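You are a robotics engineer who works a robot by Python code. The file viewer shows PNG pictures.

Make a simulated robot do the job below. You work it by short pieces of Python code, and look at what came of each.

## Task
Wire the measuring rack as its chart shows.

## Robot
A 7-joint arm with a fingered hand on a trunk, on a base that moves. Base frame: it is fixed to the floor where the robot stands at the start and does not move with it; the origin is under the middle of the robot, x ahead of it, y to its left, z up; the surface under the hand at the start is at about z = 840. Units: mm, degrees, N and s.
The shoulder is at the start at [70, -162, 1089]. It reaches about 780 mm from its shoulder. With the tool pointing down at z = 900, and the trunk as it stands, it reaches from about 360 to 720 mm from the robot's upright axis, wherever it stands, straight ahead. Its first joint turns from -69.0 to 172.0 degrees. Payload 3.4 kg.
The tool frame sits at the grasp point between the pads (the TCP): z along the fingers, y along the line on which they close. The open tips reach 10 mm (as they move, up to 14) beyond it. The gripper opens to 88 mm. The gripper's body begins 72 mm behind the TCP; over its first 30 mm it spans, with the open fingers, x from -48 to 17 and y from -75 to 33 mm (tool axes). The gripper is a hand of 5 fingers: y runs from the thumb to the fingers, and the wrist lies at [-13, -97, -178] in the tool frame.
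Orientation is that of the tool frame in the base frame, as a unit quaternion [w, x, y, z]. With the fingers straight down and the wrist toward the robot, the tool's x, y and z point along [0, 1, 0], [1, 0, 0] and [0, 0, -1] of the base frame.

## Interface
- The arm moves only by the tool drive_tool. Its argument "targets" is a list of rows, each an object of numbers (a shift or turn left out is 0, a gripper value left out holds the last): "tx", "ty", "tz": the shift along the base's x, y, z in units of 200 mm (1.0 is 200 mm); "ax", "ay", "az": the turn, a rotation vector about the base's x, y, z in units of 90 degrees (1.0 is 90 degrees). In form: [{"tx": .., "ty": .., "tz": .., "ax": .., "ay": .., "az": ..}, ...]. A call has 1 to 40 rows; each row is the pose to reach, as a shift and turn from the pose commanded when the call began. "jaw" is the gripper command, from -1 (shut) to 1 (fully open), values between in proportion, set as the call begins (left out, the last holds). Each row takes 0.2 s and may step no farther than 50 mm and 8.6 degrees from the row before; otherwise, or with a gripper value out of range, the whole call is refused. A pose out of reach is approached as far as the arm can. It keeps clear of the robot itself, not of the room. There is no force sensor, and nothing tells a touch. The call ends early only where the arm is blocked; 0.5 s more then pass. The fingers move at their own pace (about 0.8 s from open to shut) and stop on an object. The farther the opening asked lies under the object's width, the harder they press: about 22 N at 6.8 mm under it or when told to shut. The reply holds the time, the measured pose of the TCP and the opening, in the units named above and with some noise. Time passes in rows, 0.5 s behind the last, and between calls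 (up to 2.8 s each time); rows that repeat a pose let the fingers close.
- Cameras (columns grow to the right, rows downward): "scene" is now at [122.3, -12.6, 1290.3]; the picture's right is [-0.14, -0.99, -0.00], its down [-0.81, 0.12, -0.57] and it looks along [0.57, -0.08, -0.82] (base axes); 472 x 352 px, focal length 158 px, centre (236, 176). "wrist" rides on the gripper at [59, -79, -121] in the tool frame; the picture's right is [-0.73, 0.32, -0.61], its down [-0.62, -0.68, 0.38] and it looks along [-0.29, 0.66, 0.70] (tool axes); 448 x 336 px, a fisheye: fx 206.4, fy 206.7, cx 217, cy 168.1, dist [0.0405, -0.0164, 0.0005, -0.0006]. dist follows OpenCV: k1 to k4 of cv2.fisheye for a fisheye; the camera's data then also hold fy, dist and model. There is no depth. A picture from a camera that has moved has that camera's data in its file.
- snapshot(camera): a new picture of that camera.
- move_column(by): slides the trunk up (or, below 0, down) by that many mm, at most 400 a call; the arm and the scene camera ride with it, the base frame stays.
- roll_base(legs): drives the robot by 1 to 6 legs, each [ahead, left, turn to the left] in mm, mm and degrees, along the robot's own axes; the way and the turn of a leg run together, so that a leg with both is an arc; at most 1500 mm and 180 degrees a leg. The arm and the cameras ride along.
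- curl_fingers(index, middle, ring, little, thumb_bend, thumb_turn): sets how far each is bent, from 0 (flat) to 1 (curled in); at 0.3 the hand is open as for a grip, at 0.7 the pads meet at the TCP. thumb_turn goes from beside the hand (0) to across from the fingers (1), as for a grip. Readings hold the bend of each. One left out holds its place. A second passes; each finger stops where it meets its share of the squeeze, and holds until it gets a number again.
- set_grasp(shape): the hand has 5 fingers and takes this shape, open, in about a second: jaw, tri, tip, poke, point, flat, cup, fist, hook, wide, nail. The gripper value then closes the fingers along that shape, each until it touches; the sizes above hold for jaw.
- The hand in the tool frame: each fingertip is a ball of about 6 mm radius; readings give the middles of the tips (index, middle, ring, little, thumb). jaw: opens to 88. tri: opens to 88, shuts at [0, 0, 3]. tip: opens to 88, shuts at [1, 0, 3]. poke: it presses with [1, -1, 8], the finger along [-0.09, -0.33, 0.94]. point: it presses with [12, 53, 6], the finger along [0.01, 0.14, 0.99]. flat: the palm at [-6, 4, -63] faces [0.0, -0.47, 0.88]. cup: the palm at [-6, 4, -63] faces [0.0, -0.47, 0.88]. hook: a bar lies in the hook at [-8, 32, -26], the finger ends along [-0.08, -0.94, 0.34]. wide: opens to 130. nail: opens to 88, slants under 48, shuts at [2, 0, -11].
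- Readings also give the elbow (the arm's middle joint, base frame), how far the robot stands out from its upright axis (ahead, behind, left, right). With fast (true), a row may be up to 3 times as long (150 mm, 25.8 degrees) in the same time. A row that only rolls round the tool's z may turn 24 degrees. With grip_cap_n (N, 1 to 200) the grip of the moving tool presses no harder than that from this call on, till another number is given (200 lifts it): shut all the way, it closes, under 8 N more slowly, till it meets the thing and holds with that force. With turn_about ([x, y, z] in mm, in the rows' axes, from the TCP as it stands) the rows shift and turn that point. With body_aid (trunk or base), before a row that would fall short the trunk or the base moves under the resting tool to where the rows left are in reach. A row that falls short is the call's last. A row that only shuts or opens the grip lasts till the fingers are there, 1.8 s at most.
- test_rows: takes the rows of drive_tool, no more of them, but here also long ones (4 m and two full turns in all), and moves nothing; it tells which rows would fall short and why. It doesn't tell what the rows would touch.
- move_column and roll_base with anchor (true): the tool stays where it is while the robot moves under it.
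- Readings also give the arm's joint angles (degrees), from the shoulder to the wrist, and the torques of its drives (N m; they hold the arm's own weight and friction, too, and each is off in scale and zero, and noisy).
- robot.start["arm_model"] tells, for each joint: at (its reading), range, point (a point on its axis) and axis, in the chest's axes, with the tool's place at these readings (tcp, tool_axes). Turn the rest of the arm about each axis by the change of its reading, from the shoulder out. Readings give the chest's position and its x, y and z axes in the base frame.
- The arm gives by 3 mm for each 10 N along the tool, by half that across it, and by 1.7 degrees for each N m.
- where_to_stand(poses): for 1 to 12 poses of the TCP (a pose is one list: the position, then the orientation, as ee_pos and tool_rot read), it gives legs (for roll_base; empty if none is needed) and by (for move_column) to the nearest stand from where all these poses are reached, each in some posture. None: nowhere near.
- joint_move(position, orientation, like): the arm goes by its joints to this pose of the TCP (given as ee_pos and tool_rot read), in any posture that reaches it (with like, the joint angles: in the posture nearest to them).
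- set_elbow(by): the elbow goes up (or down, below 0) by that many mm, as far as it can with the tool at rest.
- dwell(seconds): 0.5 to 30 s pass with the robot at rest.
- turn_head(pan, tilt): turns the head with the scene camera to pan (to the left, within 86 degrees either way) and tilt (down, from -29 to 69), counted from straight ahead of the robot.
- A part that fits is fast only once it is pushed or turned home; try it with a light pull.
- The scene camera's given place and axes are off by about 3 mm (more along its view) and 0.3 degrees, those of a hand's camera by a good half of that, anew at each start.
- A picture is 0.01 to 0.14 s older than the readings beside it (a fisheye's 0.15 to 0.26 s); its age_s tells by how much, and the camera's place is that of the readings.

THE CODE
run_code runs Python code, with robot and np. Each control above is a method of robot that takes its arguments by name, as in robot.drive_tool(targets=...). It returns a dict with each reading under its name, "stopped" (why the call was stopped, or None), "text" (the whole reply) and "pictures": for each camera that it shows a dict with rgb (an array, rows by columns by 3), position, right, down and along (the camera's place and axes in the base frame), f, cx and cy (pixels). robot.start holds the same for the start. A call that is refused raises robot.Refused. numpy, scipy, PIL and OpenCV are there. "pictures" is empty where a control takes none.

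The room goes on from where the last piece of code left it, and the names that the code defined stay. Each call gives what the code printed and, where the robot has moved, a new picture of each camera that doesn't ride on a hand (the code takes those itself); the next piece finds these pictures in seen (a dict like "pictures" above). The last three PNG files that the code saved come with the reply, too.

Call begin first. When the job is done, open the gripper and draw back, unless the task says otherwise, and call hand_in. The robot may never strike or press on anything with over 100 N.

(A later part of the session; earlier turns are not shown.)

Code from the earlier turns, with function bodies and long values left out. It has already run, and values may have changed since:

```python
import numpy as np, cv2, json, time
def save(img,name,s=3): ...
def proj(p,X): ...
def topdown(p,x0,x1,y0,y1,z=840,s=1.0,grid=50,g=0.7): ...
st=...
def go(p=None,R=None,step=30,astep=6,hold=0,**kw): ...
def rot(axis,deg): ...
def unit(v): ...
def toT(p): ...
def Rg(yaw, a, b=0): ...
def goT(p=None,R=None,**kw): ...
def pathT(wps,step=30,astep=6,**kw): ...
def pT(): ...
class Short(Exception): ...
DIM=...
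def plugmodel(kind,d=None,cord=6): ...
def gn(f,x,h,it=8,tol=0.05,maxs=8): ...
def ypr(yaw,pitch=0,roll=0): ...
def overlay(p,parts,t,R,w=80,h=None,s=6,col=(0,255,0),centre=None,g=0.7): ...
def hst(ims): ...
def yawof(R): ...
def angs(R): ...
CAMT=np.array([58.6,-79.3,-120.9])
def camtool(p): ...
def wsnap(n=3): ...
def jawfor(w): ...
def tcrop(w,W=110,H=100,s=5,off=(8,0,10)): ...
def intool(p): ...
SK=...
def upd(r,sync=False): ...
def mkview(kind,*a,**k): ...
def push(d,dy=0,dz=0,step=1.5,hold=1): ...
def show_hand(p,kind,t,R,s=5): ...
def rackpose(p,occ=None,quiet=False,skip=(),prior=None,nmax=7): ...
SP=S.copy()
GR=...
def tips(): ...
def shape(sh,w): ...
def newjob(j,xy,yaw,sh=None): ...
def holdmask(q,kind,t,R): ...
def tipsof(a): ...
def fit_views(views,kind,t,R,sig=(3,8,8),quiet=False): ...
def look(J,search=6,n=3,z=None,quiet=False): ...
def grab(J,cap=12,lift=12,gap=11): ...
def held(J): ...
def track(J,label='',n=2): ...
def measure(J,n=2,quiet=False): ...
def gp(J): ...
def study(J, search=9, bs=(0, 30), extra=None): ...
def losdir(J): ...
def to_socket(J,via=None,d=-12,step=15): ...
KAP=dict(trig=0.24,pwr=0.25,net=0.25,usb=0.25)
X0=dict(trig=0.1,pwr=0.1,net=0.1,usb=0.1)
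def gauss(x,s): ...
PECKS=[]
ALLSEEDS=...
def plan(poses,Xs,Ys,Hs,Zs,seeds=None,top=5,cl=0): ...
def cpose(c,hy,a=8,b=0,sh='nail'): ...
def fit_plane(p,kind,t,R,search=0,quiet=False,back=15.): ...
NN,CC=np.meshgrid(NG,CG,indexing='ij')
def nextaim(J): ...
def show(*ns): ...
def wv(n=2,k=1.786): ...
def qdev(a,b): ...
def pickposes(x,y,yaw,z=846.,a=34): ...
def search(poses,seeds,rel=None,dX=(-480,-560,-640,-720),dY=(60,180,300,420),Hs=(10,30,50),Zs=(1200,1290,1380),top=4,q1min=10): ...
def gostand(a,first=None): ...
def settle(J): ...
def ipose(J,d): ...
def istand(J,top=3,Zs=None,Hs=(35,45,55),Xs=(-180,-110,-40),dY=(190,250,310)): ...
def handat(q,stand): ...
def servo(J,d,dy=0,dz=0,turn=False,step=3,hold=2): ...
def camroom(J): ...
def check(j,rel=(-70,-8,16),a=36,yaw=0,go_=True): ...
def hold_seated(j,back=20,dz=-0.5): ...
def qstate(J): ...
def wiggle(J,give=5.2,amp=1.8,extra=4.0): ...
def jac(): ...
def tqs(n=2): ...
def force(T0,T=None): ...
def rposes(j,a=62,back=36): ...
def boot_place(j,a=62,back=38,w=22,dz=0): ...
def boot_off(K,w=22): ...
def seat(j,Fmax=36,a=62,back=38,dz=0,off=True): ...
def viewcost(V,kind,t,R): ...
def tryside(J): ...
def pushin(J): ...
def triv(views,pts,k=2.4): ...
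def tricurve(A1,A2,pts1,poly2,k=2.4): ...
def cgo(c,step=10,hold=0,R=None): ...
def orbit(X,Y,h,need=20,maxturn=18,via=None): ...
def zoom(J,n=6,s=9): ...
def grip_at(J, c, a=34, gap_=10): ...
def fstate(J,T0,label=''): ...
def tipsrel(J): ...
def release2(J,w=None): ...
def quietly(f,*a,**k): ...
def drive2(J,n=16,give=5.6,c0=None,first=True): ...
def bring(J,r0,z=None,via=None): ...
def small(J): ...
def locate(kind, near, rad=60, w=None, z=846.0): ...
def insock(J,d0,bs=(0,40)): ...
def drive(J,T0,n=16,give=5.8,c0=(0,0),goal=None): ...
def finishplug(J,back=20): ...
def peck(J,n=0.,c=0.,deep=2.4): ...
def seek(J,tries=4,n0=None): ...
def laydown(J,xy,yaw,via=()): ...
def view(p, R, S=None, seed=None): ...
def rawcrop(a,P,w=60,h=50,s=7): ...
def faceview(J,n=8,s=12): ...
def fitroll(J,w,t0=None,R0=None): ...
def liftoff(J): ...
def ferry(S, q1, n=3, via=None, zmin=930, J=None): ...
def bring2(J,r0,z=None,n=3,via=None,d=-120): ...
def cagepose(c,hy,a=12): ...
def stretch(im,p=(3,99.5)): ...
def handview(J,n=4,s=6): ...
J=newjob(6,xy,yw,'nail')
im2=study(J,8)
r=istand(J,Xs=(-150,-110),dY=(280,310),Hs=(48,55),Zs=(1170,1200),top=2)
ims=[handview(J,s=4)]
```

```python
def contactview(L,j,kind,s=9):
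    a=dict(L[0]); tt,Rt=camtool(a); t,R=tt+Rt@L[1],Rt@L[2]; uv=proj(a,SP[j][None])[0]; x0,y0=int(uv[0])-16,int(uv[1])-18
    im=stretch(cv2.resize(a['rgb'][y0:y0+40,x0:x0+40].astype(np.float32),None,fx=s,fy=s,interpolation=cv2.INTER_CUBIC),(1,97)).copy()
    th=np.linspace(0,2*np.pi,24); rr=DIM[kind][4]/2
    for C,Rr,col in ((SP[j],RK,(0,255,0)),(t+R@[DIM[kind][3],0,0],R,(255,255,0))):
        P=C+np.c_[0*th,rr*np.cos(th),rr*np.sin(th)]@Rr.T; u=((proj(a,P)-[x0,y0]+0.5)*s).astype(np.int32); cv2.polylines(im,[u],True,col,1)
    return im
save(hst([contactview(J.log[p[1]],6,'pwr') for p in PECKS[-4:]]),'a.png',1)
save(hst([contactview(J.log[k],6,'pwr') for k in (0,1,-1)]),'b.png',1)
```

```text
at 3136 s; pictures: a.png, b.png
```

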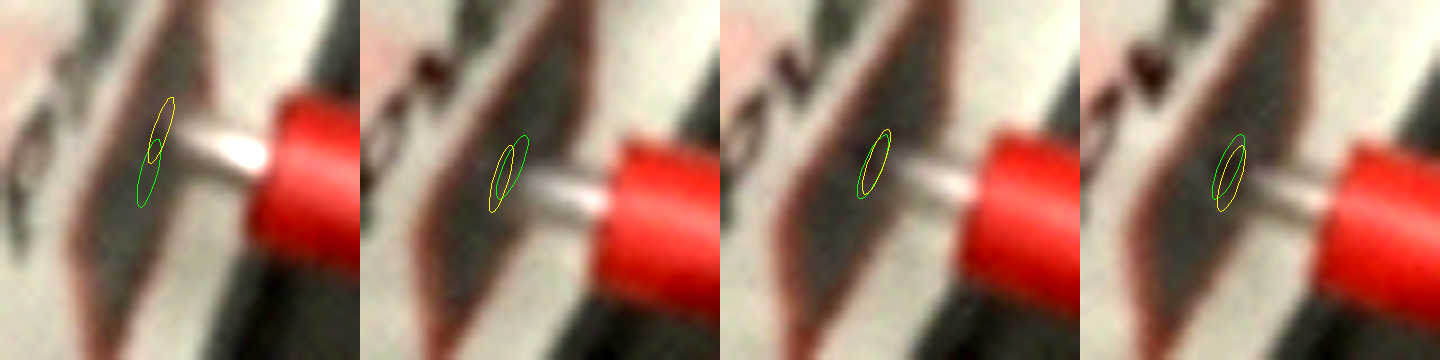

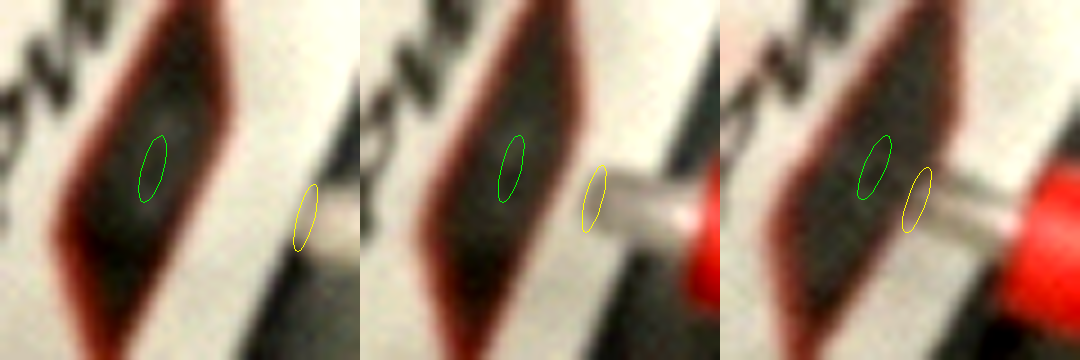

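```python
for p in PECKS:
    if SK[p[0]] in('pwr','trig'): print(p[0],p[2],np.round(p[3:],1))
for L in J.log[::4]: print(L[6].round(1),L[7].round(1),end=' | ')
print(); show('twist'); show('fit_track')
```

```text
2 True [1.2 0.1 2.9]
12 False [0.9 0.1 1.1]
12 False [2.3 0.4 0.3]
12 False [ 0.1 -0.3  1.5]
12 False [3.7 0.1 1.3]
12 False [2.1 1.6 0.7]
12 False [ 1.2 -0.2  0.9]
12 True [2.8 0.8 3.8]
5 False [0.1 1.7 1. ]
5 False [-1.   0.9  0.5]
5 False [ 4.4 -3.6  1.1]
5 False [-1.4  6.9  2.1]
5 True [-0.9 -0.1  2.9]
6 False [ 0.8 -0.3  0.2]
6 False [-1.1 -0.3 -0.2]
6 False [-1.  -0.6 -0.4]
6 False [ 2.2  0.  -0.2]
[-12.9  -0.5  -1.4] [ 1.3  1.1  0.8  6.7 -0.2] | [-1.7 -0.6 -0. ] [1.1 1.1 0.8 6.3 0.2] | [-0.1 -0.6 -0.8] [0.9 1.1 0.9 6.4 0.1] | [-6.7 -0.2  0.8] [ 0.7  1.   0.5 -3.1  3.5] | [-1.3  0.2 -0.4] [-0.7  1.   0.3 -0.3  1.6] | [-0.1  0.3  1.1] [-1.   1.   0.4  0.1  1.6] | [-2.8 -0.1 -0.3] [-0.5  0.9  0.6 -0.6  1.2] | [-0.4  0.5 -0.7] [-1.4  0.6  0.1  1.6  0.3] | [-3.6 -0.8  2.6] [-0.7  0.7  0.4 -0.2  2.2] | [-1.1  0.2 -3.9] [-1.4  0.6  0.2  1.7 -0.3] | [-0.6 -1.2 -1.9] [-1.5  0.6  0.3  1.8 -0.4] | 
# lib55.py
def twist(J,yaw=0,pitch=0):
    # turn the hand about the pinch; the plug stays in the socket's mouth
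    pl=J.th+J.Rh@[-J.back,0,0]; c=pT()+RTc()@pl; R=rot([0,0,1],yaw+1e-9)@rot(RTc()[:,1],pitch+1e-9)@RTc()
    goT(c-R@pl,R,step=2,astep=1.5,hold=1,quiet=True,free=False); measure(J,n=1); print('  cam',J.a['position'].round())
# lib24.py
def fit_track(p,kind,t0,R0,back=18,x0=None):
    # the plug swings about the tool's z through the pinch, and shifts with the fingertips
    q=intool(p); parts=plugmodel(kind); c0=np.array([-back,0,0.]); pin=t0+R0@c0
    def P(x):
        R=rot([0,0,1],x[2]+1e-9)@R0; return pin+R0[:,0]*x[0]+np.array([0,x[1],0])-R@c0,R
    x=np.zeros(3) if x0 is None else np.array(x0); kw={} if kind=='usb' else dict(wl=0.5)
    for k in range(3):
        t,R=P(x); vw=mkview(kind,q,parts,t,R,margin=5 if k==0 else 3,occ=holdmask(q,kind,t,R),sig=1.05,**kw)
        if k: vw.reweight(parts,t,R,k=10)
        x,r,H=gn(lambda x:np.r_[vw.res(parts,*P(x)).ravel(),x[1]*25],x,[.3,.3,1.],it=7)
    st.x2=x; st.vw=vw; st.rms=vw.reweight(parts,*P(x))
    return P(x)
at 3136 s; pictures: none, as the robot has not moved
```

```python
ims=[]
try:
    for n,c in ((0.0,0.2),(-2.4,0.0),(1.3,0.4)):
        ok=peck(J,n,c); ims.append(contactview(J.log[PECKS[-1][1]],6,'pwr'))
        if ok: break
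    print(ok,J.rel.round(1),tips())
except Short as e: print(e)
save(hst(ims+[handview(J,s=5)]),'a.png',1)
```

```text
peck 0.0 0.2 miss X [-4.5, -4.4, -3.2, -0.3, -0.1, -0.1] n,c 0.2 0.0 ang [3. 0. 1.] dp [-1.3  0.7  0.   1.3  2.5]
peck -2.4 0.0 miss X [-2.6, -1.5, -0.6, -0.0, -0.2, 0.1] n,c -2.6 -0.1 ang [4. 1. 0.] dp [-1.8  0.  -0.4  2.4  2.9]
peck 1.3 0.4 miss X [-1.1, -0.2, -0.2, -0.1, -0.3, -0.2] n,c 0.0 0.3 ang [0. 2. 3.] dp [-1.4  1.3 -0.2 -1.8  4.5]
False [-2.2  2.1 -2.4] ix [3.1, 4.8, -8.7] th [1.0, -13.9, -11.1] d 19.0 w 2.9
at 3154 s; pictures: scene, a.png
```

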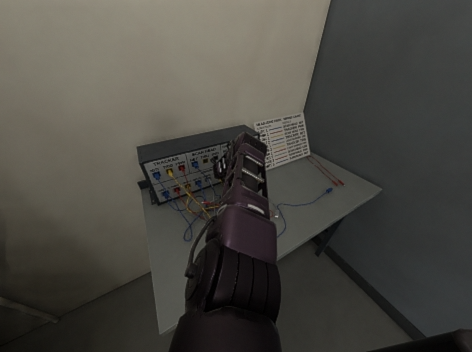

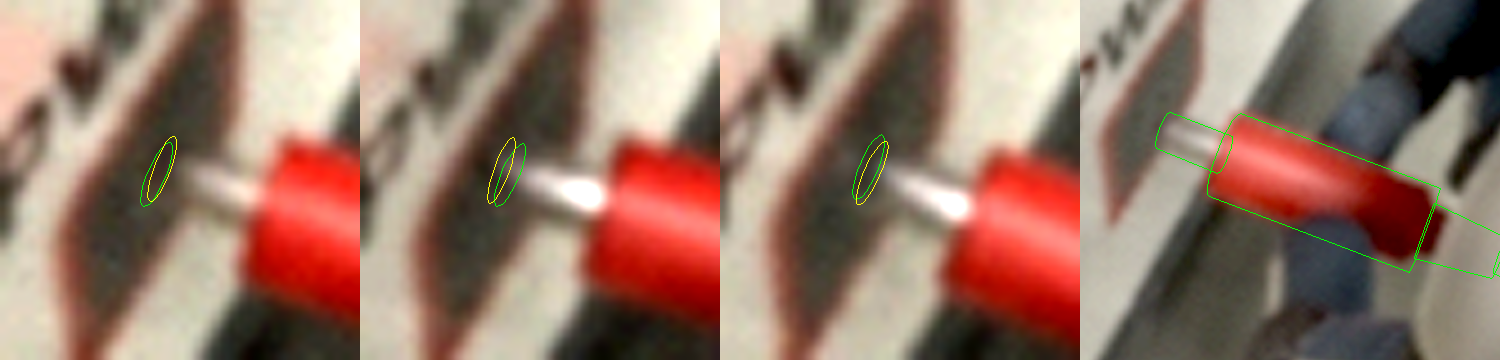

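```python
push(-6,step=3); measure(J,n=1); w=wsnap(10); q=intool(w); parts=plugmodel('pwr')
def tiltfit(J,q,angs_=(-25,-15,-8,0,8,15,25,35)):
    parts=plugmodel(J.kind); b=np.array([-J.back,0,0.]); P0=J.th+J.Rh@b; los=unit(CAMT-P0); u=unit(np.cross(J.Rh[:,0],los)); e1=unit(np.cross(los,u)); out=[]
    for an in angs_:
        def P(x):
            R=rot(los,x[2]+1e-9)@rot(u,an+1e-9)@J.Rh; return P0+e1*x[0]+u*x[1]-R@b,R
        x=np.zeros(3)
        for k in range(2):
            t,R=P(x); vw=mkview(J.kind,q,parts,t,R,margin=4,occ=holdmask(q,J.kind,J.th,J.Rh),sig=1.05,wl=0.5)
            x,r,H=gn(lambda x:vw.res(parts,*P(x)).ravel(),x,[.3,.3,1.],it=6)
        out.append((an,float(np.sqrt((r**2).mean())),x,P(x)))
    return out
out=tiltfit(J,q)
for o in out: print(o[0],round(o[1],2),o[2].round(1))
w2=dict(w); c=w['rgb'][150:240,130:240].astype(float); lo,hi=np.percentile(c,[1,99.5]); w2['rgb']=(np.clip((w['rgb']-lo)/(hi-lo),0,1)**0.7*255).astype(w['rgb'].dtype); q2=intool(w2)
save(hst([overlay(q2,parts,*out[k][3],76,50,6) for k in (1,3,6)]),'a.png',1.1)
```

```text
tip [-9.3  1.7 -1.8] ang [2. 1. 2.] trk [-0.8 -1.4  2.2] dp [-0.7  1.3 -0.2 -0.   2.8] off [-0.  -0.3 -2.6] n 5
-25 10.9 [ 1.5 -0.1 -0.1]
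-15 10.85 [ 0.7 -0.1 -0.2]
-8 10.69 [ 0.4 -0.  -0.1]
0 10.41 [ 0.3 -0.1 -0.1]
8 10.19 [ 0.6 -0.  -0.1]
15 10.03 [0.9 0.  0. ]
25 10.0 [1.2 0.  0. ]
35 10.32 [1.6 0.1 0.1]
at 3155 s; pictures: scene, a.png
```

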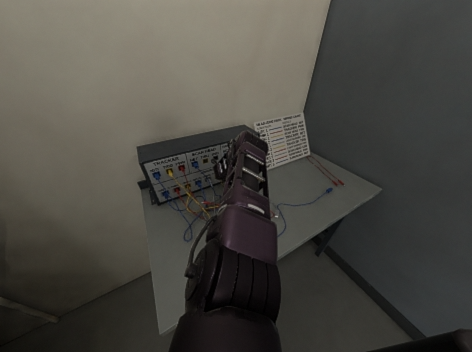

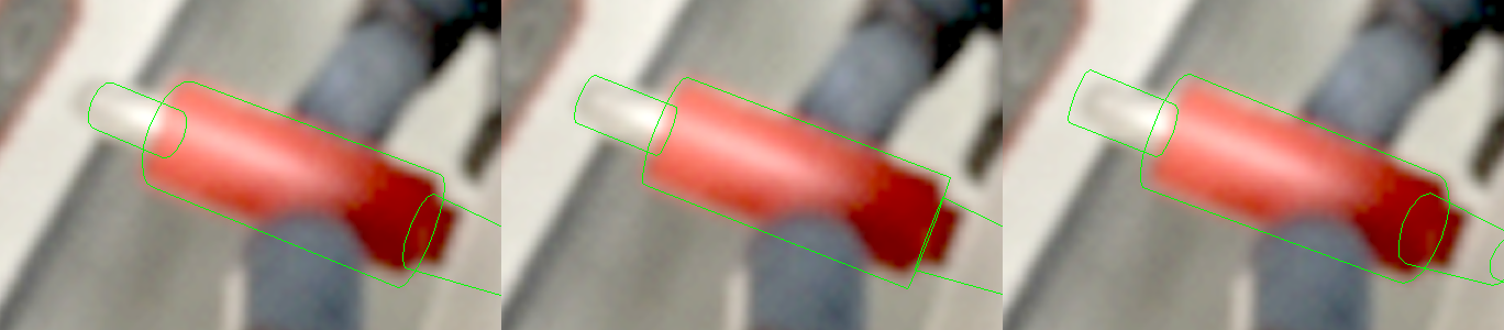

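```python
ims=[]
try:
    for n,c in ((-1.3,0.9),(0.4,1.2),(-3.2,0.9)):
        ok=peck(J,n,c); ims.append(contactview(J.log[PECKS[-1][1]],6,'pwr'))
        if ok: break
    print(ok,J.rel.round(1),tips())
except Short as e: print(e)
save(hst(ims+[handview(J,s=5)]),'a.png',1)
```

```text
peck -1.3 0.9 mouth X [-0.9, -0.3, 1.0, 0.6, 0.9, 0.2] n,c -3.1 2.1 ang [0. 2. 4.] dp [-2.9  0.8 -0.1 -1.9  4.6]
peck 0.4 1.2 miss X [-2.4, -2.1, -2.0, -1.6, -1.7, -1.7] n,c 0.2 1.9 ang [5. 2. 4.] dp [-1.4  0.9  0.4 -3.1  6.2]
peck -3.2 0.9 mouth X [1.1, 1.4, 1.8, 2.1, 1.2, 1.4] n,c -5.2 -3.3 ang [-23.  16.  19.] dp [ -0.8   1.5  -0.8 -18.8  18.8]
False [-1.6 -2.4  8.3] ix [3.3, 5.3, -8.9] th [2.1, -14.4, -10.5] d 19.8 w 3.6
at 3193 s; pictures: scene, a.png
```

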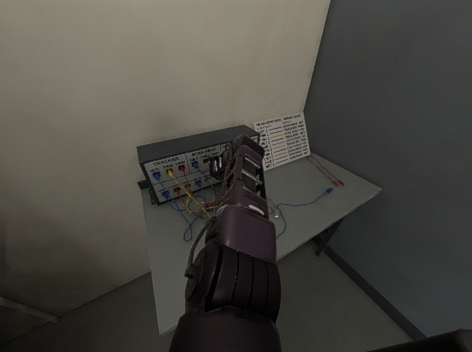

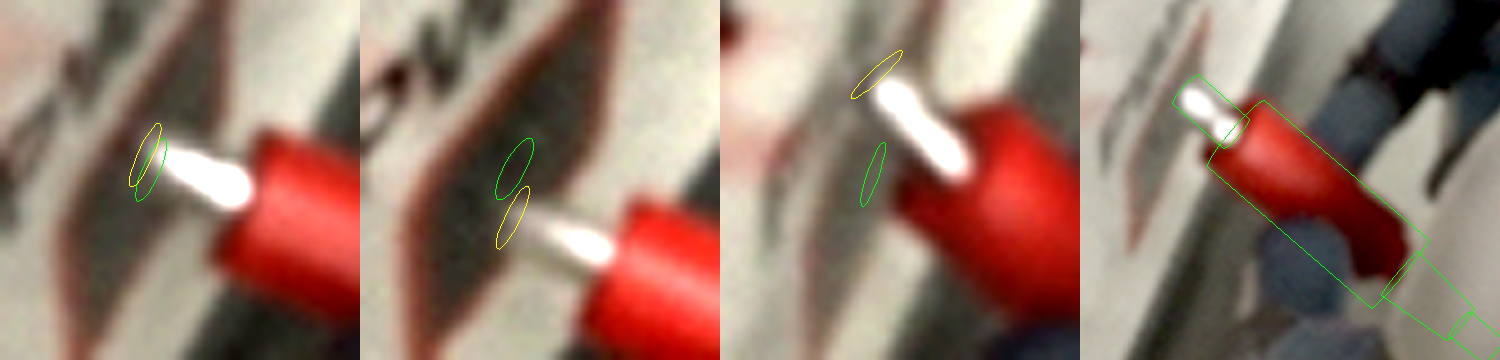

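```python
goT(pT()+[-25,0,5],step=6,quiet=True,free=False)
pathT([(np.array([545,150,950.]),Rg(0,34)),(np.array([540,0,930.]),Rg(0,34))],step=12,astep=3,quiet=True)
p,R=cpose((545,-10,875),0,34); goT(p,R,step=10,hold=2,quiet=True); print(tips(),st.q.round())
i0=tcrop(wsnap(2),s=4); save(wv(2),'b.png',1); save(i0,'a.png',1)
```

```text
ix [3.3, 5.3, -8.9] th [2.3, -13.6, -11.9] d 19.2 w 4.0 [ 124.  123. -131.   41. -140.   35.  -67.]
at 3204 s; pictures: scene, b.png, a.png
```

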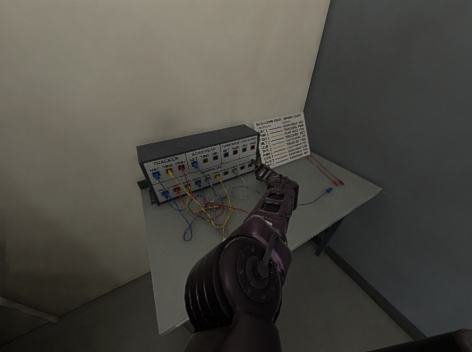

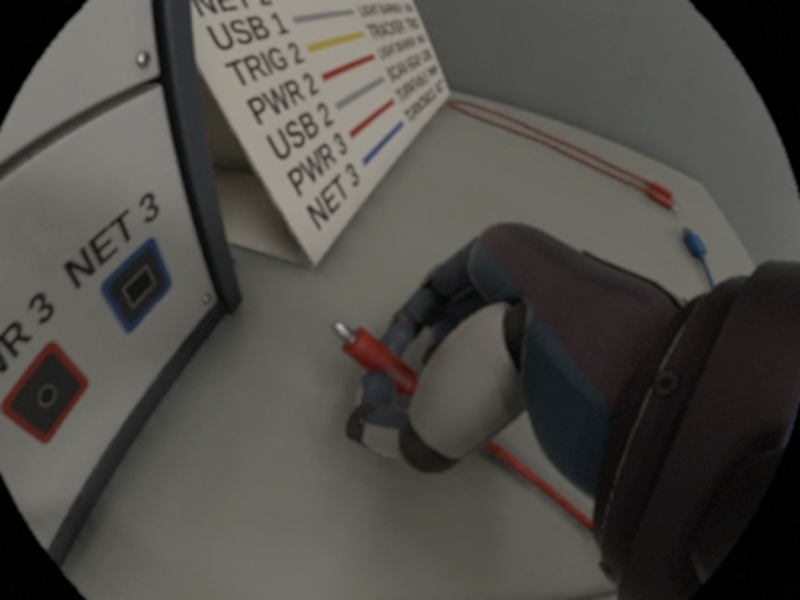

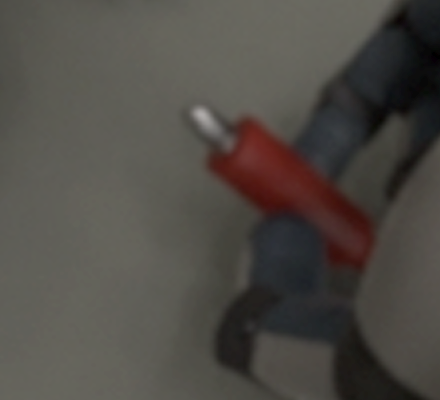

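```python
print(toT(np.array(st.last['elbow'])).round())
upd(robot.move_column(by=70.),True)
S=(-150,300,46,1190); P=[cpose((545,-10,930),0,34),cpose((545,-10,846),0,34)]
r=plan(P,(-170,-130),(270,310),(40,48),(1170,1200),[ALLSEEDS[0]],top=3,cl=-6)
ferry(r[0][2],r[0][3][0],n=2,zmin=925); print(st.q.round(),tips())
```

```text
[ 217.  196. 1102.]
27.5 42 (-170, 310, 48, 1200) [  43   96  -84   72 -131   54  -22] [  36   84  -89   58 -132   44  -14]
24.8 42 (-130, 310, 48, 1200) [  38  103  -85   85 -135   54  -12] [  31   90  -89   73 -139   47   -1]
24.4 42 (-170, 310, 48, 1170) [  44  100  -81   75 -130   57  -26] [  37   89  -85   64 -132   48  -16]
1 [550. -18. 914.] [-177.  435.   51. 1117.]
posture differs [  76.   94. -116.   70. -134.   54.  -22.] [  43.   96.  -84.   72. -131.   54.  -22.]
2 [553.  -6. 895.] [-165.  313.   48. 1201.]
[  77.   94. -117.   70. -134.   54.  -21.] ix [3.2, 5.2, -10.0] th [0.4, -13.7, -12.1] d 19.2 w 3.8
at 3219 s; pictures: scene
```

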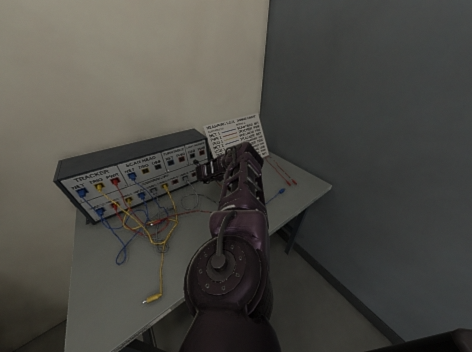

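```python
go(hold=1,jaw=-1,grip_cap_n=5,quiet=True,free=False)
o=rackpose(wsnap(2),quiet=True)['off']; print(o.round(1))
ims=[]
for x,z in ((548,872),(553,858),(556,850),(557,846.0)):
    p,R=cpose((x,-10,z),0,34); goT(p-o,R,step=4,hold=1,quiet=True,free=False); ims.append(tcrop(wsnap(1),s=3))
print(tips(),toT(st.mp-st.p).round(1))
save(hst(ims),'a.png',1); save(wv(2),'b.png',1)
```

```text
[-0.1 -0.7 -0.6]
ix [4.2, 2.3, -11.3] th [2.6, -11.7, -11.2] d 14.1 w 0.2 [-0.1 -1.7  1. ]
at 3225 s; pictures: scene, a.png, b.png
```

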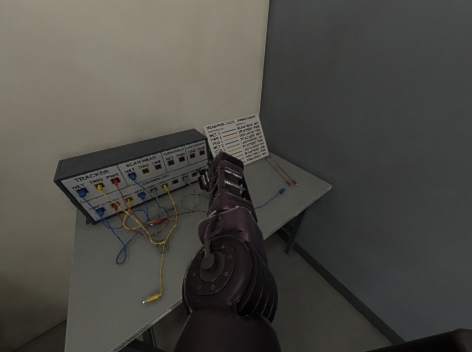

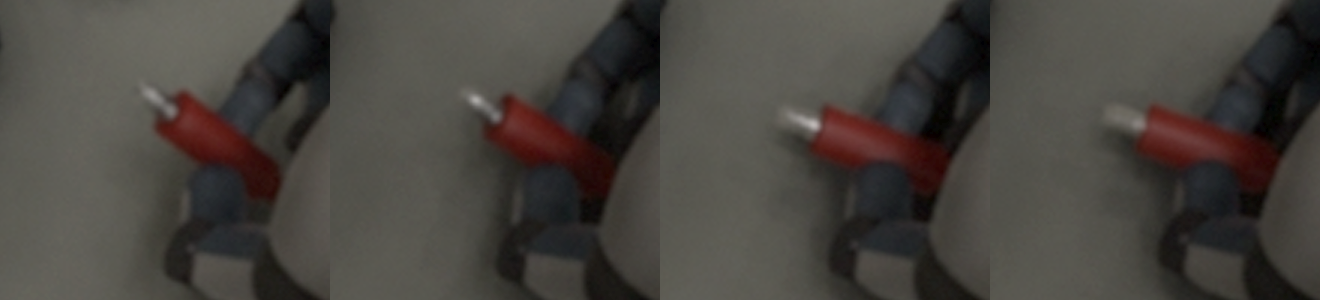

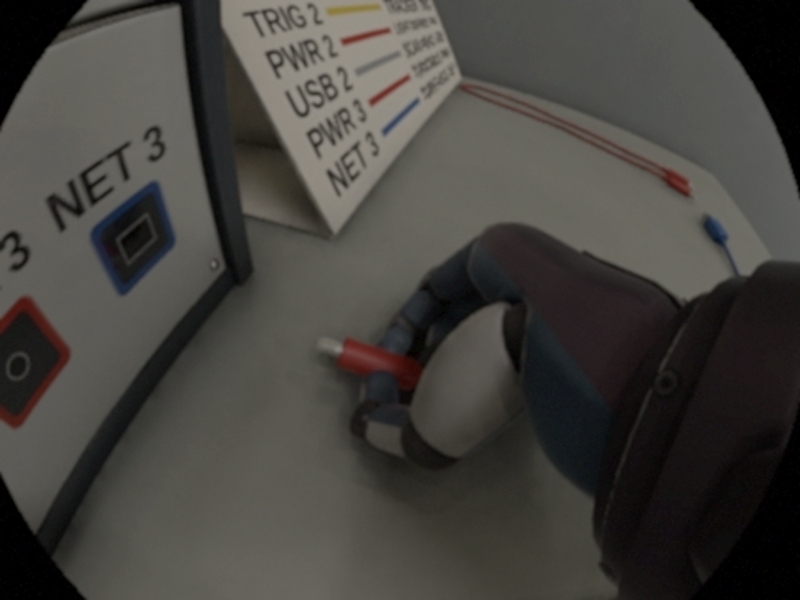

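```python
go(hold=3,jaw=jawfor(19),quiet=True,free=False); goT(pT()+[0,0,2.0],step=2,hold=2,quiet=True,free=False)
w=wsnap(3); a=rackpose(w,quiet=True)
xy,yw=locate('pwr',(560,-10),rad=40,w=a); print(xy,yw,tips())
J=newjob(6,(571,-9),3,'nail'); J.hy=None; J.off=a['off']
im=look(J,search=6); print(J.t.round(1),angs(J.R).round(1))
save(im,'a.png',1.3); save(wv(2),'b.png',1)
```

```text
[543.14 -13.05] -169.2886984387931 ix [1.6, 15.7, -11.3] th [1.5, -16.2, -12.0] d 31.9 w 19.7
fit pwr [573.   -7.9 846. ] [8.8 0.  0. ] rms 9.5
[573.   -7.9 846. ] [8.8 0.  0. ]
at 3228 s; pictures: scene, a.png, b.png
```

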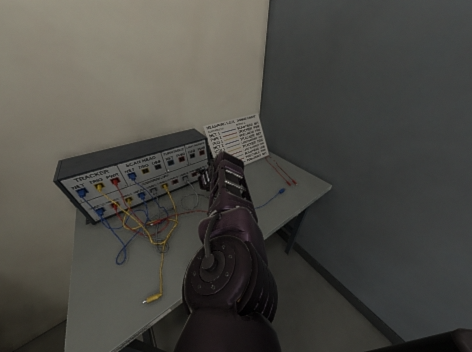

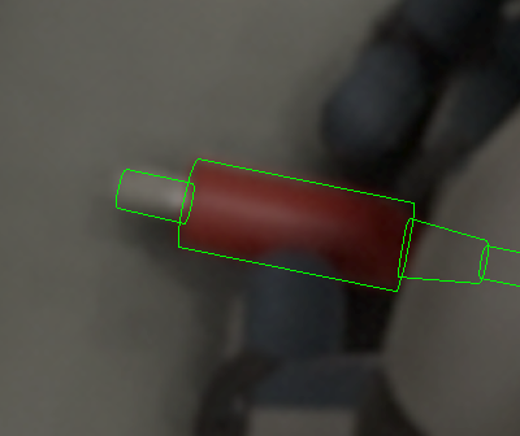

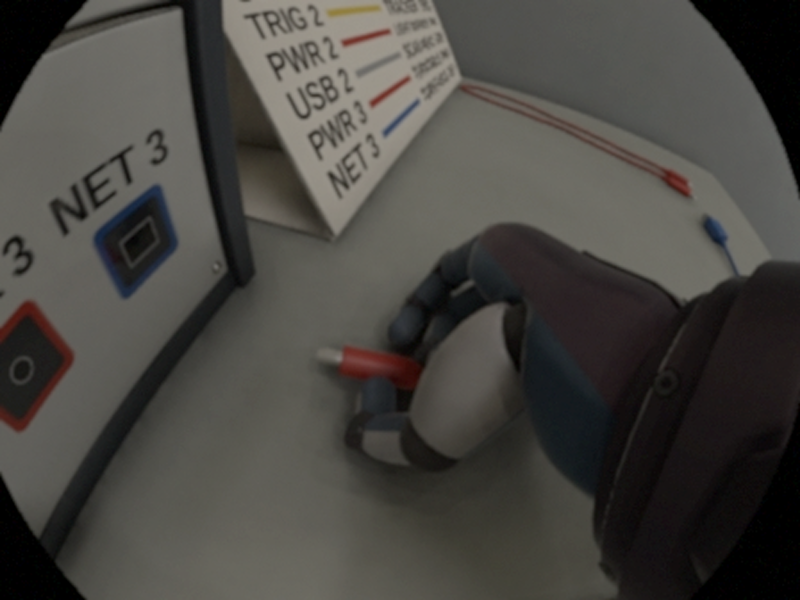

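```python
src='''
def clamp(J,cap=200,lift=12):
    # pinch a plug that already lies between the open fingers
    p,R=gp(J); o=J.off; goT(p-o+[0,0,1.0],R,step=2,astep=2,hold=1,quiet=True,free=False)
    look(J,search=0,quiet=True); p,R=gp(J); o=J.off; goT(p-o,R,step=2,astep=2,hold=2,quiet=True,free=False)
    go(hold=3,jaw=-1,grip_cap_n=4,quiet=True,free=False); go(hold=2,jaw=-1,grip_cap_n=cap,quiet=True,free=False); print('off',o.round(1),'shut',tips())
    R0=J.R if getattr(J,'hy',None) is None else rot([0,0,1],J.hy-yawof(J.R)+1e-9)@J.R; t0=J.t+(R0-J.R)@[J.back,0,0]
    w=wsnap(4); a=rackpose(w,quiet=True,prior=J.off); t,R=fit_plane(a,J.kind,t0,R0,search=3); tt,Rt=camtool(a)
    J.th0,J.Rh0=Rt.T@(t-tt),Rt.T@R; J.th,J.Rh=J.th0,J.Rh0; J.w0=w; c=J.Rh0.T@(tipsof(w).mean(0)-J.th0); J.back=-c[0]; J.c0=c; J.x2=None; J.log=[]; J.tg=t; J.Rgr=R; J.post=None
    print('pinch in plug',c.round(1),'in-hand a %.1f'%np.degrees(np.arctan2(J.Rh0[2,0],J.Rh0[0,0]))); ims=[show_hand(w,J.kind,J.th0,J.Rh0)]; held(J)
    if lift: goT(pT()+[0,0,lift],step=6,hold=2,quiet=True,free=False); ims.append(track(J,'lift'))
    return ims
'''
open('lib77.py','w').write(src); exec(src)
J.t[2]=846.2; J.back=16; J.zc=846.4
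ims=clamp(J)
goT(pT()+[-20,0,40],step=8,quiet=True,free=False,hold=2); ims.append(track(J,'up'))
save(hst(ims),'a.png',1)
```

```text
off [ 0.7 -0.7  0.1] shut ix [4.5, 5.3, -11.2] th [1.6, -12.1, -12.4] d 17.7 w 4.6
fit pwr [572.1  -6.8 846.2] [19.9  0.   0. ] rms 9.1
pinch in plug [-17.3   1.5   1.9] in-hand a 33.4
lift trk [  0.8   0.4 -24.6] dp [ 0.6  0.7  1.6 19.1 -4.4] rms 12 ix [9.6, 5.2, -9.3] th [0.2, -12.1, -12.6] d 20.0 w 3.5
up trk [  0.9   0.5 -29.4] dp [ 0.7  0.5  1.4 22.2 -6.3] rms 13 ix [9.6, 5.2, -9.3] th [-1.0, -11.5, -11.7] d 19.9 w 3.2
at 3237 s; pictures: scene, a.png
```

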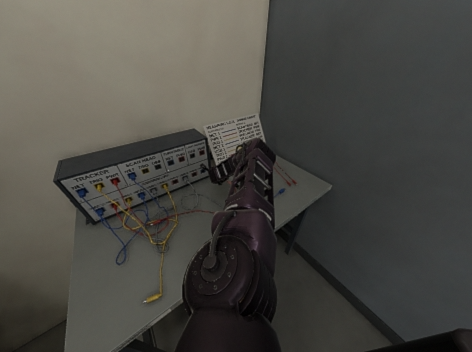

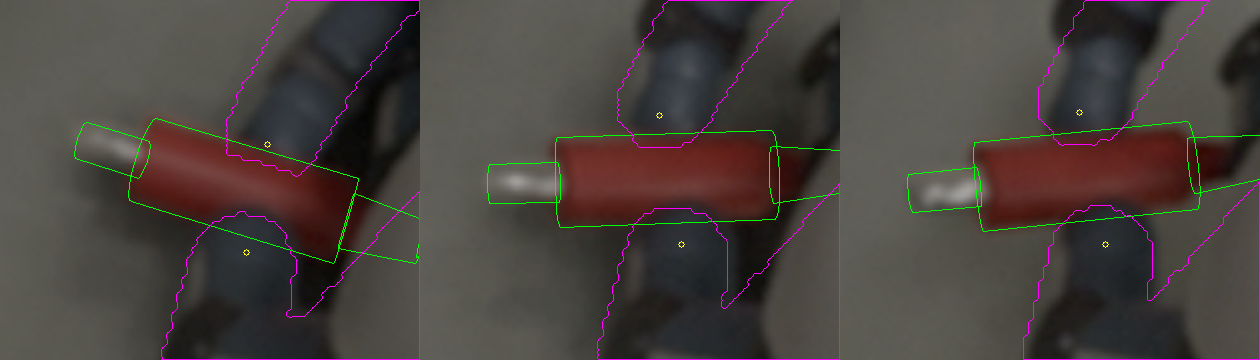

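```python
go(hold=2,jaw=-1,grip_cap_n=5,quiet=True,free=False); i0=track(J,'eased')
o=rackpose(wsnap(2),quiet=True)['off']
for z in (858,849.5,847.2):
    p,R=cpose((545,-5,z),0,34); goT(p-o,R,step=6,astep=3,hold=1,quiet=True,free=False)
go(hold=4,jaw=jawfor(20),quiet=True,free=False); i1=tcrop(wsnap(1),s=3)
goT(pT()+[-4,0,14],step=4,quiet=True,free=False); goT(pT()+[-25,-6,35],step=10,hold=2,quiet=True,free=False); shape('tip',24)
im=wv(3); xy,yw=locate('pwr',(548,-5),rad=45,w=st.w); print(xy,yw)
save(hst([i0,i1]),'a.png',1); save(im,'b.png',1)
```

```text
eased trk [-0.5 -1.1 -5.3] dp [-0.5  1.6  0.7  3.6 -1.5] rms 11 ix [2.5, 5.8, -9.1] th [-0.5, -13.6, -11.3] d 19.8 w 3.8
Traceback (most recent call last):
  File "code466", line 7, in <module>
    im=wv(3); xy,yw=locate('pwr',(548,-5),rad=45,w=st.w); print(xy,yw)
                    ~~~~~~^^^^^^^^^^^^^^^^^^^^^^^^^^^^^^
Short: plug not found
at 3250 s; pictures: scene
```

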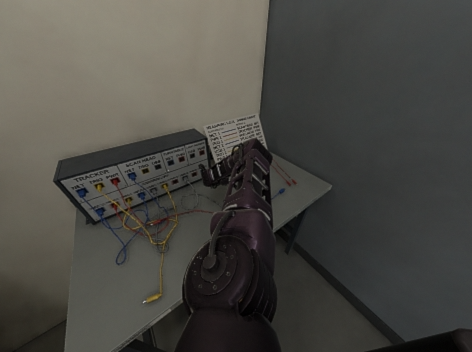

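```python
save(hst([i0,i1]),'a.png',1); save(im,'b.png',1)
```

```text
at 3250 s; pictures: a.png, b.png
```

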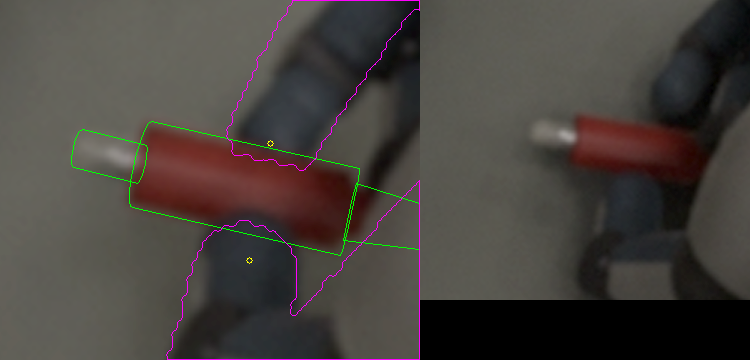

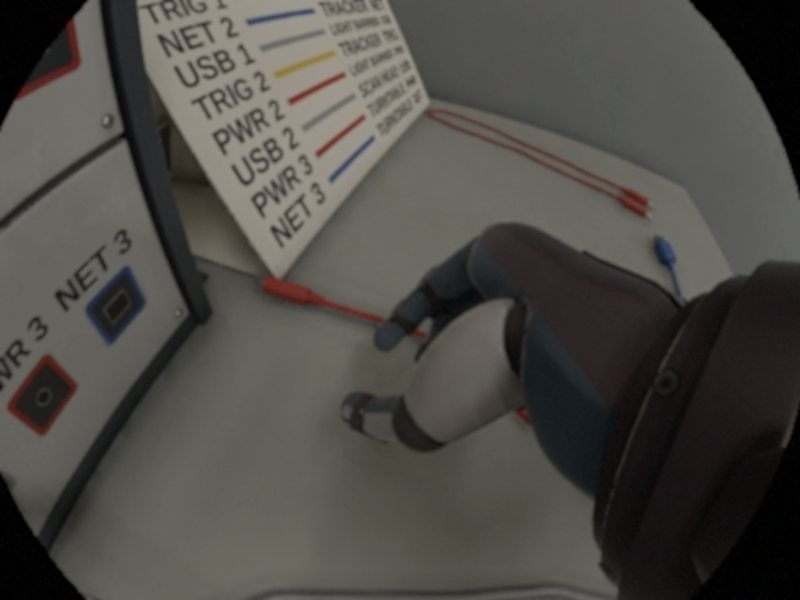

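```python
a=rackpose(st.w,quiet=True); save(topdown(a,520,660,-130,10,844,4.5,10),'a.png',1); print(locate('pwr',(595,-58),rad=45,w=a))
```

```text
(array([615.23, -71.62]), -0.6532044159587286)
at 3250 s; pictures: a.png
```

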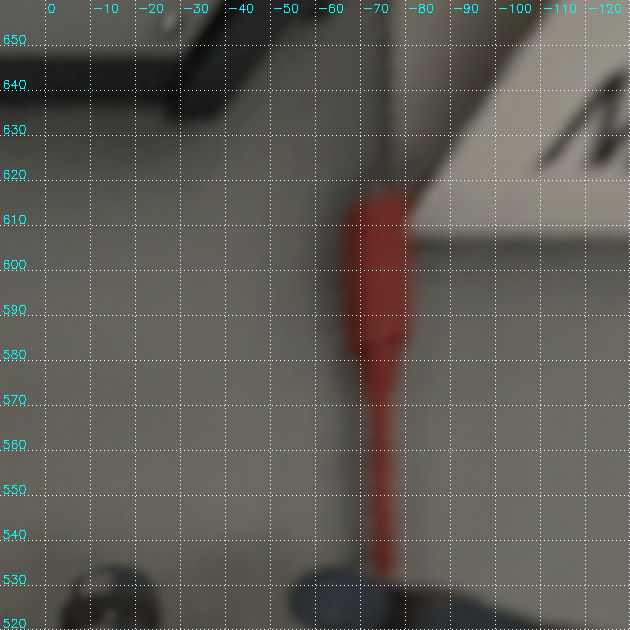

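```python
J=newjob(6,(614.5,-71.6),0,'tip'); J.hy=None
im2=study(J,5); settle(J); print(J.t.round(1),angs(J.R).round(1),st.q.round(),J.off.round(1))
J.back=19; J.zc=845.2
ims=grab(J,cap=5,lift=6); print(J.w0['cp'].round(1),J.w0['tp'].round(1))
goT(pT()+[-30,8,14],step=6,quiet=True,free=False,hold=1); ims.append(track(J,'out'))
save(hst([im2]+ims),'a.png',0.8)
```

```text
Traceback (most recent call last):
  File "code469", line 2, in <module>
    im2=study(J,5); settle(J); print(J.t.round(1),angs(J.R).round(1),st.q.round(),J.off.round(1))
Short: PRETEST would fall short: row 5 (row 5: the arm is stretched; short by 13.0 mm and 5.0 degrees; the last pose is in reach with the trunk moved by -150.0 mm; with body_aid the robot looks for a place from which the rows are in reach)
at 3250 s; pictures: scene
```

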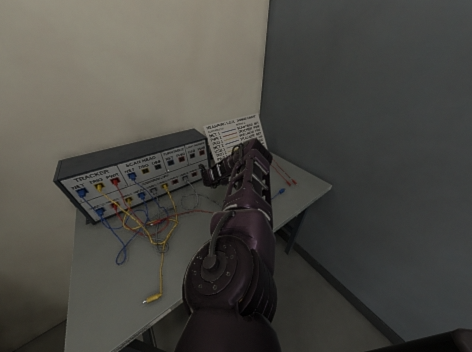

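```python
Jt=newjob(6,(0,0),0,'tip'); R0=Rg(0,34); Jt.Rh=R0.T; Jt.th=GR['tip']['P']+Jt.Rh@[19,0,0]
P=pickposes(614.5,-71.6,0)[1:]+[ipose(Jt,-90),ipose(Jt,-14),ipose(Jt,12)]
r=plan([(np.r_[P[0][0][:2],950],P[0][1])]+P,(-130,-90,-50),(280,340,400),(45,52,60),(1150,1190,1230),[ALLSEEDS[0]],top=0,cl=-30)
for a in r[:6]: print(a[0],a[1],a[2],a[3][3].astype(int),a[3][-2].astype(int))
```

```text
7.7 10 (-130, 280, 60, 1150) [  21  110  -93   65 -103   29  -26] [ -19  107  -29   87 -117   67   -2]
6.6 10 (-50, 340, 60, 1150) [  42  121 -114   78 -125   26  -13] [  12  114  -67  109 -127   65   12]
6.3 10 (-50, 400, 60, 1190) [  92  128 -121   58 -128   37  -55] [  46  111  -99  102 -138   63    5]
5.5 10 (-50, 400, 52, 1150) [  28  113 -106   68 -114   17  -21] [  15  111  -64  106 -131   65    4]
5.0 10 (-90, 280, 60, 1150) [  24  116  -98   79 -118   30  -10] [ -14  112  -38   99 -118   66    8]
3.7 10 (-90, 340, 52, 1150) [  25  111  -91   70 -114   30  -25] [ -11  107  -32   98 -125   71    0]
at 3250 s; pictures: none, as the robot has not moved
```

```python
r=search(pickposes(614.5,-71.6,0),[ALLSEEDS[0]],dX=(-690,-730),dY=(290,340),Hs=(42,50),Zs=(1170,1200),top=2)
gostand(r[0])
im2=study(J,5); settle(J); print(J.t.round(1),angs(J.R).round(1),st.q.round(),J.off.round(1))
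J.back=19; J.zc=845.2
ims=grab(J,cap=5,lift=6); print(J.w0['cp'].round(1),J.w0['tp'].round(1))
goT(pT()+[-30,8,14],step=6,quiet=True,free=False,hold=1); ims.append(track(J,'out'))
save(hst([im2]+ims),'a.png',0.8)
```

```text
25.0 32 (-148, 262, 50, 1170) [  49   97 -101   47  -54   33  -81] [  29   98  -70   63 -122   50  -33]
21.5 32 (-148, 212, 50, 1170) [ 44  99 -90  61 -76  33 -58] [  32   96  -65   70 -128   60  -29]
stand [-148.  257.   50. 1170.] tcp [571. -86. 946.] q [ 54. 105. -89.  54. -72.  45. -74.]
views [611.1 -70.7 848.3] [1.8 3.7 0. ] pinch z 847.0
fit pwr [611.6 -71.6 846.2] [1.1 0.  0. ] rms 4.2
[611.6 -71.6 846.2] [1.1 0.  0. ] [  40.   96.  -90.   68. -130.   46.  -18.] [-1.3  1.4 -0.6]
off [ 0.7 -0.  -0.1] shut ix [1.2, 6.3, 3.6] th [1.5, -14.2, 1.6] d 20.6 w 7.2
fit pwr [612.3 -70.4 846.2] [0.7 0.  0. ] rms 4.9
pinch in plug [-20.7   0.1   1. ] in-hand a 33.9
lift trk [-0.4 -0.5 -1. ] dp [-0.2 -0.1 -1.1  1.   0.2] rms 4 ix [1.0, 7.3, 4.5] th [1.3, -13.5, 2.4] d 20.9 w 6.5
[589.3 -72.9 847.5] [589.5 -75.5 849. ]
out trk [-0.5 -0.6 -0.7] dp [-0.3 -0.2 -1.3  0.2 -0.8] rms 5 ix [1.1, 7.7, 3.4] th [1.0, -13.7, 3.6] d 21.4 w 7.6
at 3271 s; pictures: scene, a.png
```

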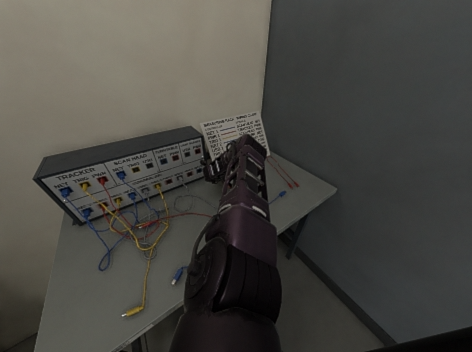

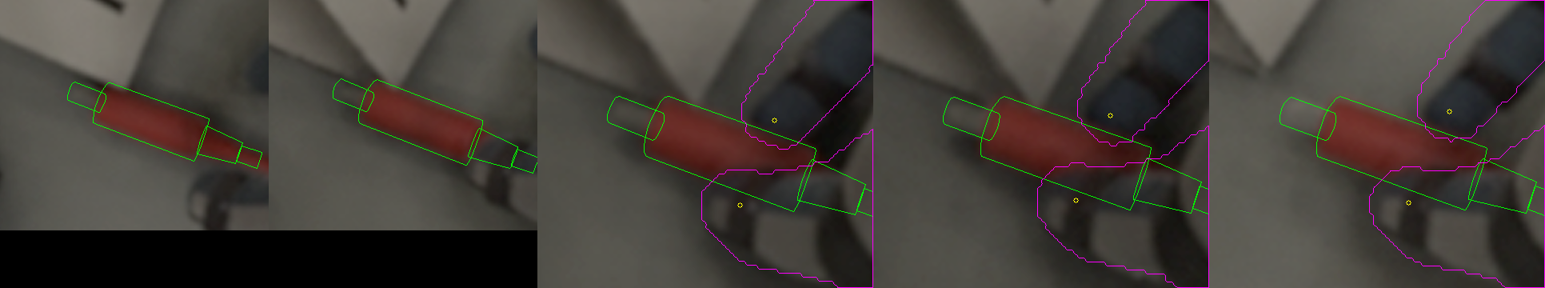

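```python
r=istand(J,Xs=(-148,-120),dY=(290,320),Hs=(50,55),Zs=(1170,),top=2)
goT(np.array([505,-70,945.]),step=12,quiet=True,free=False); track(J,'up')
S=r[0][2]; print(handat(st.q,S).round()); orbit(*S[:3]); track(J,'base'); print(pT().round(),st.q.round())
to_socket(J,d=-12,step=12); servo(J,-6,turn=True); measure(J); print(tips(),st.q.round())
save(handview(J,n=2,s=5),'a.png',1.2)
```

```text
28.7 11 (-148, 493, 55, 1170) [  36  118  -90   93 -130   50  -10] [  28   95  -77   52 -115   43  -33]
26.1 11 (-148, 463, 55, 1170) [  35  117  -85   97 -130   55   -8] [  26   95  -71   57 -120   49  -29]
up trk [-0.5 -0.7  2.6] dp [-0.2 -0.1 -1.5 -1.7  0.9] rms 6 ix [1.1, 7.7, 3.4] th [1.0, -13.7, 3.6] d 21.4 w 7.6
[532. 224. 948.]
base trk [-0.4 -0.6  3.2] dp [-0.2 -0.1 -1.4 -2.   1.2] rms 6 ix [1.1, 7.7, 3.4] th [1.0, -13.7, 3.6] d 21.4 w 7.6
[537. 224. 946.] [  42.  116.  -86.   96. -133.   56.  -15.]
  tip [-13.4  -0.6  -1.2] ang [-0. -0.  2.] trk [-0.1 -0.7  3.2] dp [ 0.1 -0.1 -1.4 -2.   1.1] off [-1.3  0.1 -1.4] n 6
  tip [-5.5  0.1  0.1] ang [ 0. -0.  2.] trk [-0.4 -0.8  3.2] dp [-0.2 -0.1 -1.6 -2.   1.1] off [-0.6  0.2 -1.2] n 6
ix [1.1, 7.7, 3.4] th [1.0, -13.7, 3.6] d 21.4 w 7.6 [  40.  101.  -89.   63. -120.   44.  -30.]
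at 3279 s; pictures: scene, a.png
```

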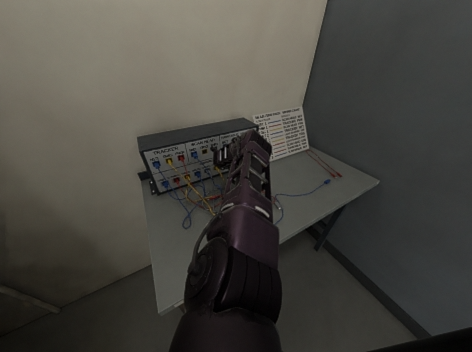

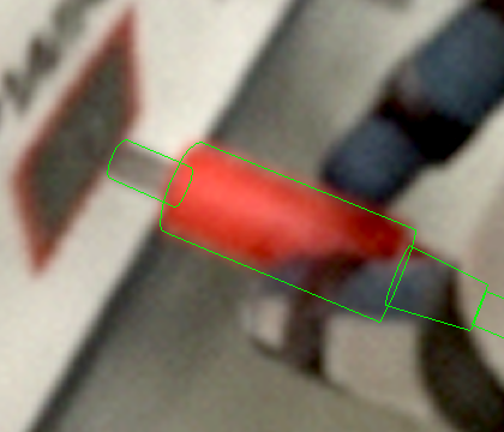

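```python
ims=[]
try:
    J.nm=0; J.Xc=None; J.post=(gauss(NN-0.3,1.3)+0.15*gauss(NN-0.3,4))*(gauss(CC-0.2,0.45)+0.1*gauss(CC,1.))
    for k in range(2):
        ok=peck(J,*nextaim(J)); ims.append(contactview(J.log[PECKS[-1][1]],6,'pwr')); print(tips())
        if ok: break
except Short as e: print(e)
save(hst(ims+[handview(J,n=1,s=5)]),'a.png',1)
```

```text
peck 0.3 0.2 miss X [-2.7, -1.9, -1.2, -0.4, 0.0, 0.0] n,c 0.0 -0.0 ang [0. 0. 2.] dp [-0.7  0.  -1.8 -2.2  1.3]
ix [1.1, 7.7, 3.4] th [1.0, -13.7, 3.6] d 21.4 w 7.6
plug lost? ix [3.1, 2.4, 3.2] th [0.6, -7.0, 3.0] d 9.7 w 0.0
at 3291 s; pictures: scene, a.png
```

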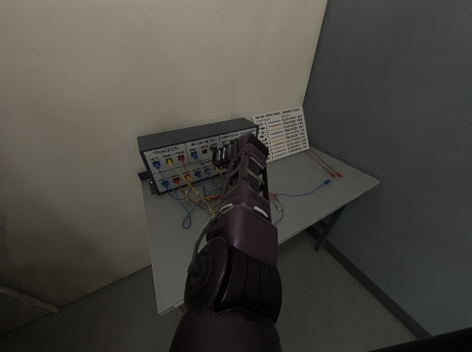

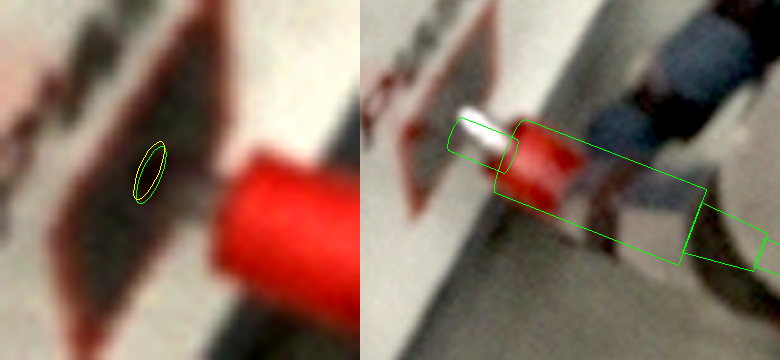

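```python
for L in J.log[-9:]: print(L[6].round(1),L[7].round(1))
w=wsnap(5); save(hst([contactview(J.log[k],6,'pwr',s=7) for k in (-5,-4,-3,-2,-1)]),'a.png',1); save(stretch(tcrop(w,s=6),(1,99.5)),'b.png',1)
```

```text
[-2.  -0.8 -2.5] [-0.2 -0.  -1.6 -2.3  1.4]
[-1.5 -0.8 -1.4] [-0.2 -0.  -1.7 -2.4  1.5]
[-0.8 -0.5 -1.1] [-0.2 -0.  -1.7 -2.4  1.5]
[-0.1 -0.3 -0.9] [-0.3 -0.  -1.7 -2.5  1.6]
[ 0.2 -0.3 -0.7] [-0.3 -0.  -1.6 -2.5  1.6]
[ 0.9 -0.8 -0.3] [-0.9 -0.  -1.6 -2.6  1.6]
[ 1.2 -1.6 -1.7] [-1.9 -0.  -2.5 -5.8  3.3]
[ 1.1 -1.2 -1.1] [-2.2  0.2 -2.1 -5.4  3. ]
[-1.2  1.9 -3.1] [-5.6  0.2 -3.9  0.1  3.1]
at 3291 s; pictures: a.png, b.png
```

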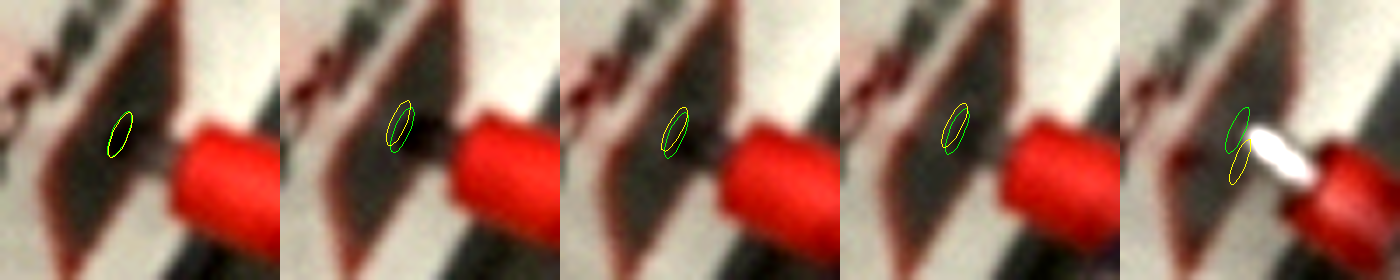

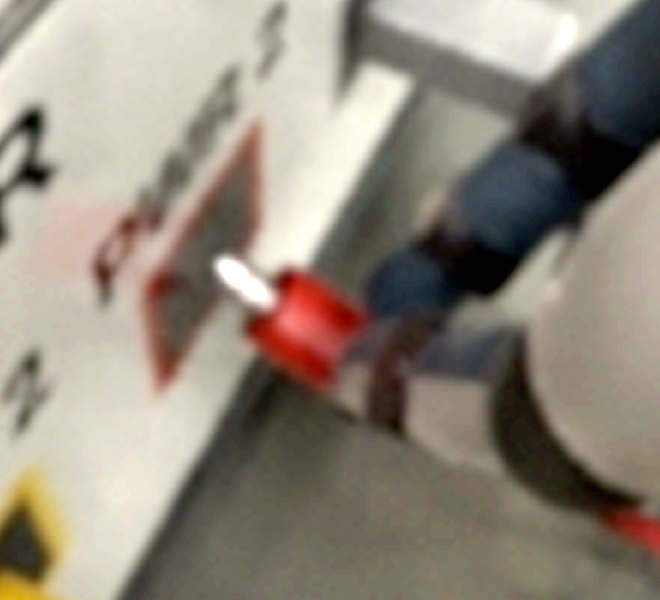

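```python
goT(pT()+[-3,0,12],step=3,quiet=True,free=False); goT(pT()+[-25,0,50],step=8,quiet=True); shape('nail',23)
V=[]
for b in (40,0):
    goT(SP[6]+[-80,-10-b*0.25,28],RK@Rg(0,34-b*0.1,b),step=18,astep=8,hold=3,quiet=True); V.append(rackpose(wsnap(4),skip=(6,),quiet=True))
R0=RK@ypr(0,25); t,R=fit_views(V,'pwr',SP[6]+R0@[-9,0,0],R0,sig=(6,25,8),quiet=True); J.ts,J.Rs=RK.T@(t-SP[6]),RK.T@R
print(J.ts.round(1),angs(J.Rs).round(1),'tip',(J.ts+J.Rs@[9.6,0,0]).round(1))
save(hst([overlay(a,plugmodel('pwr'),t,R,84,72,6) for a in V]),'a.png',1.2); save(wv(1),'b.png',1)
```

```text
[-8.4 -0.4 -5.7] [ 5.5 31.7  0. ] tip [-0.3  0.4 -0.7]
at 3301 s; pictures: scene, a.png, b.png
```

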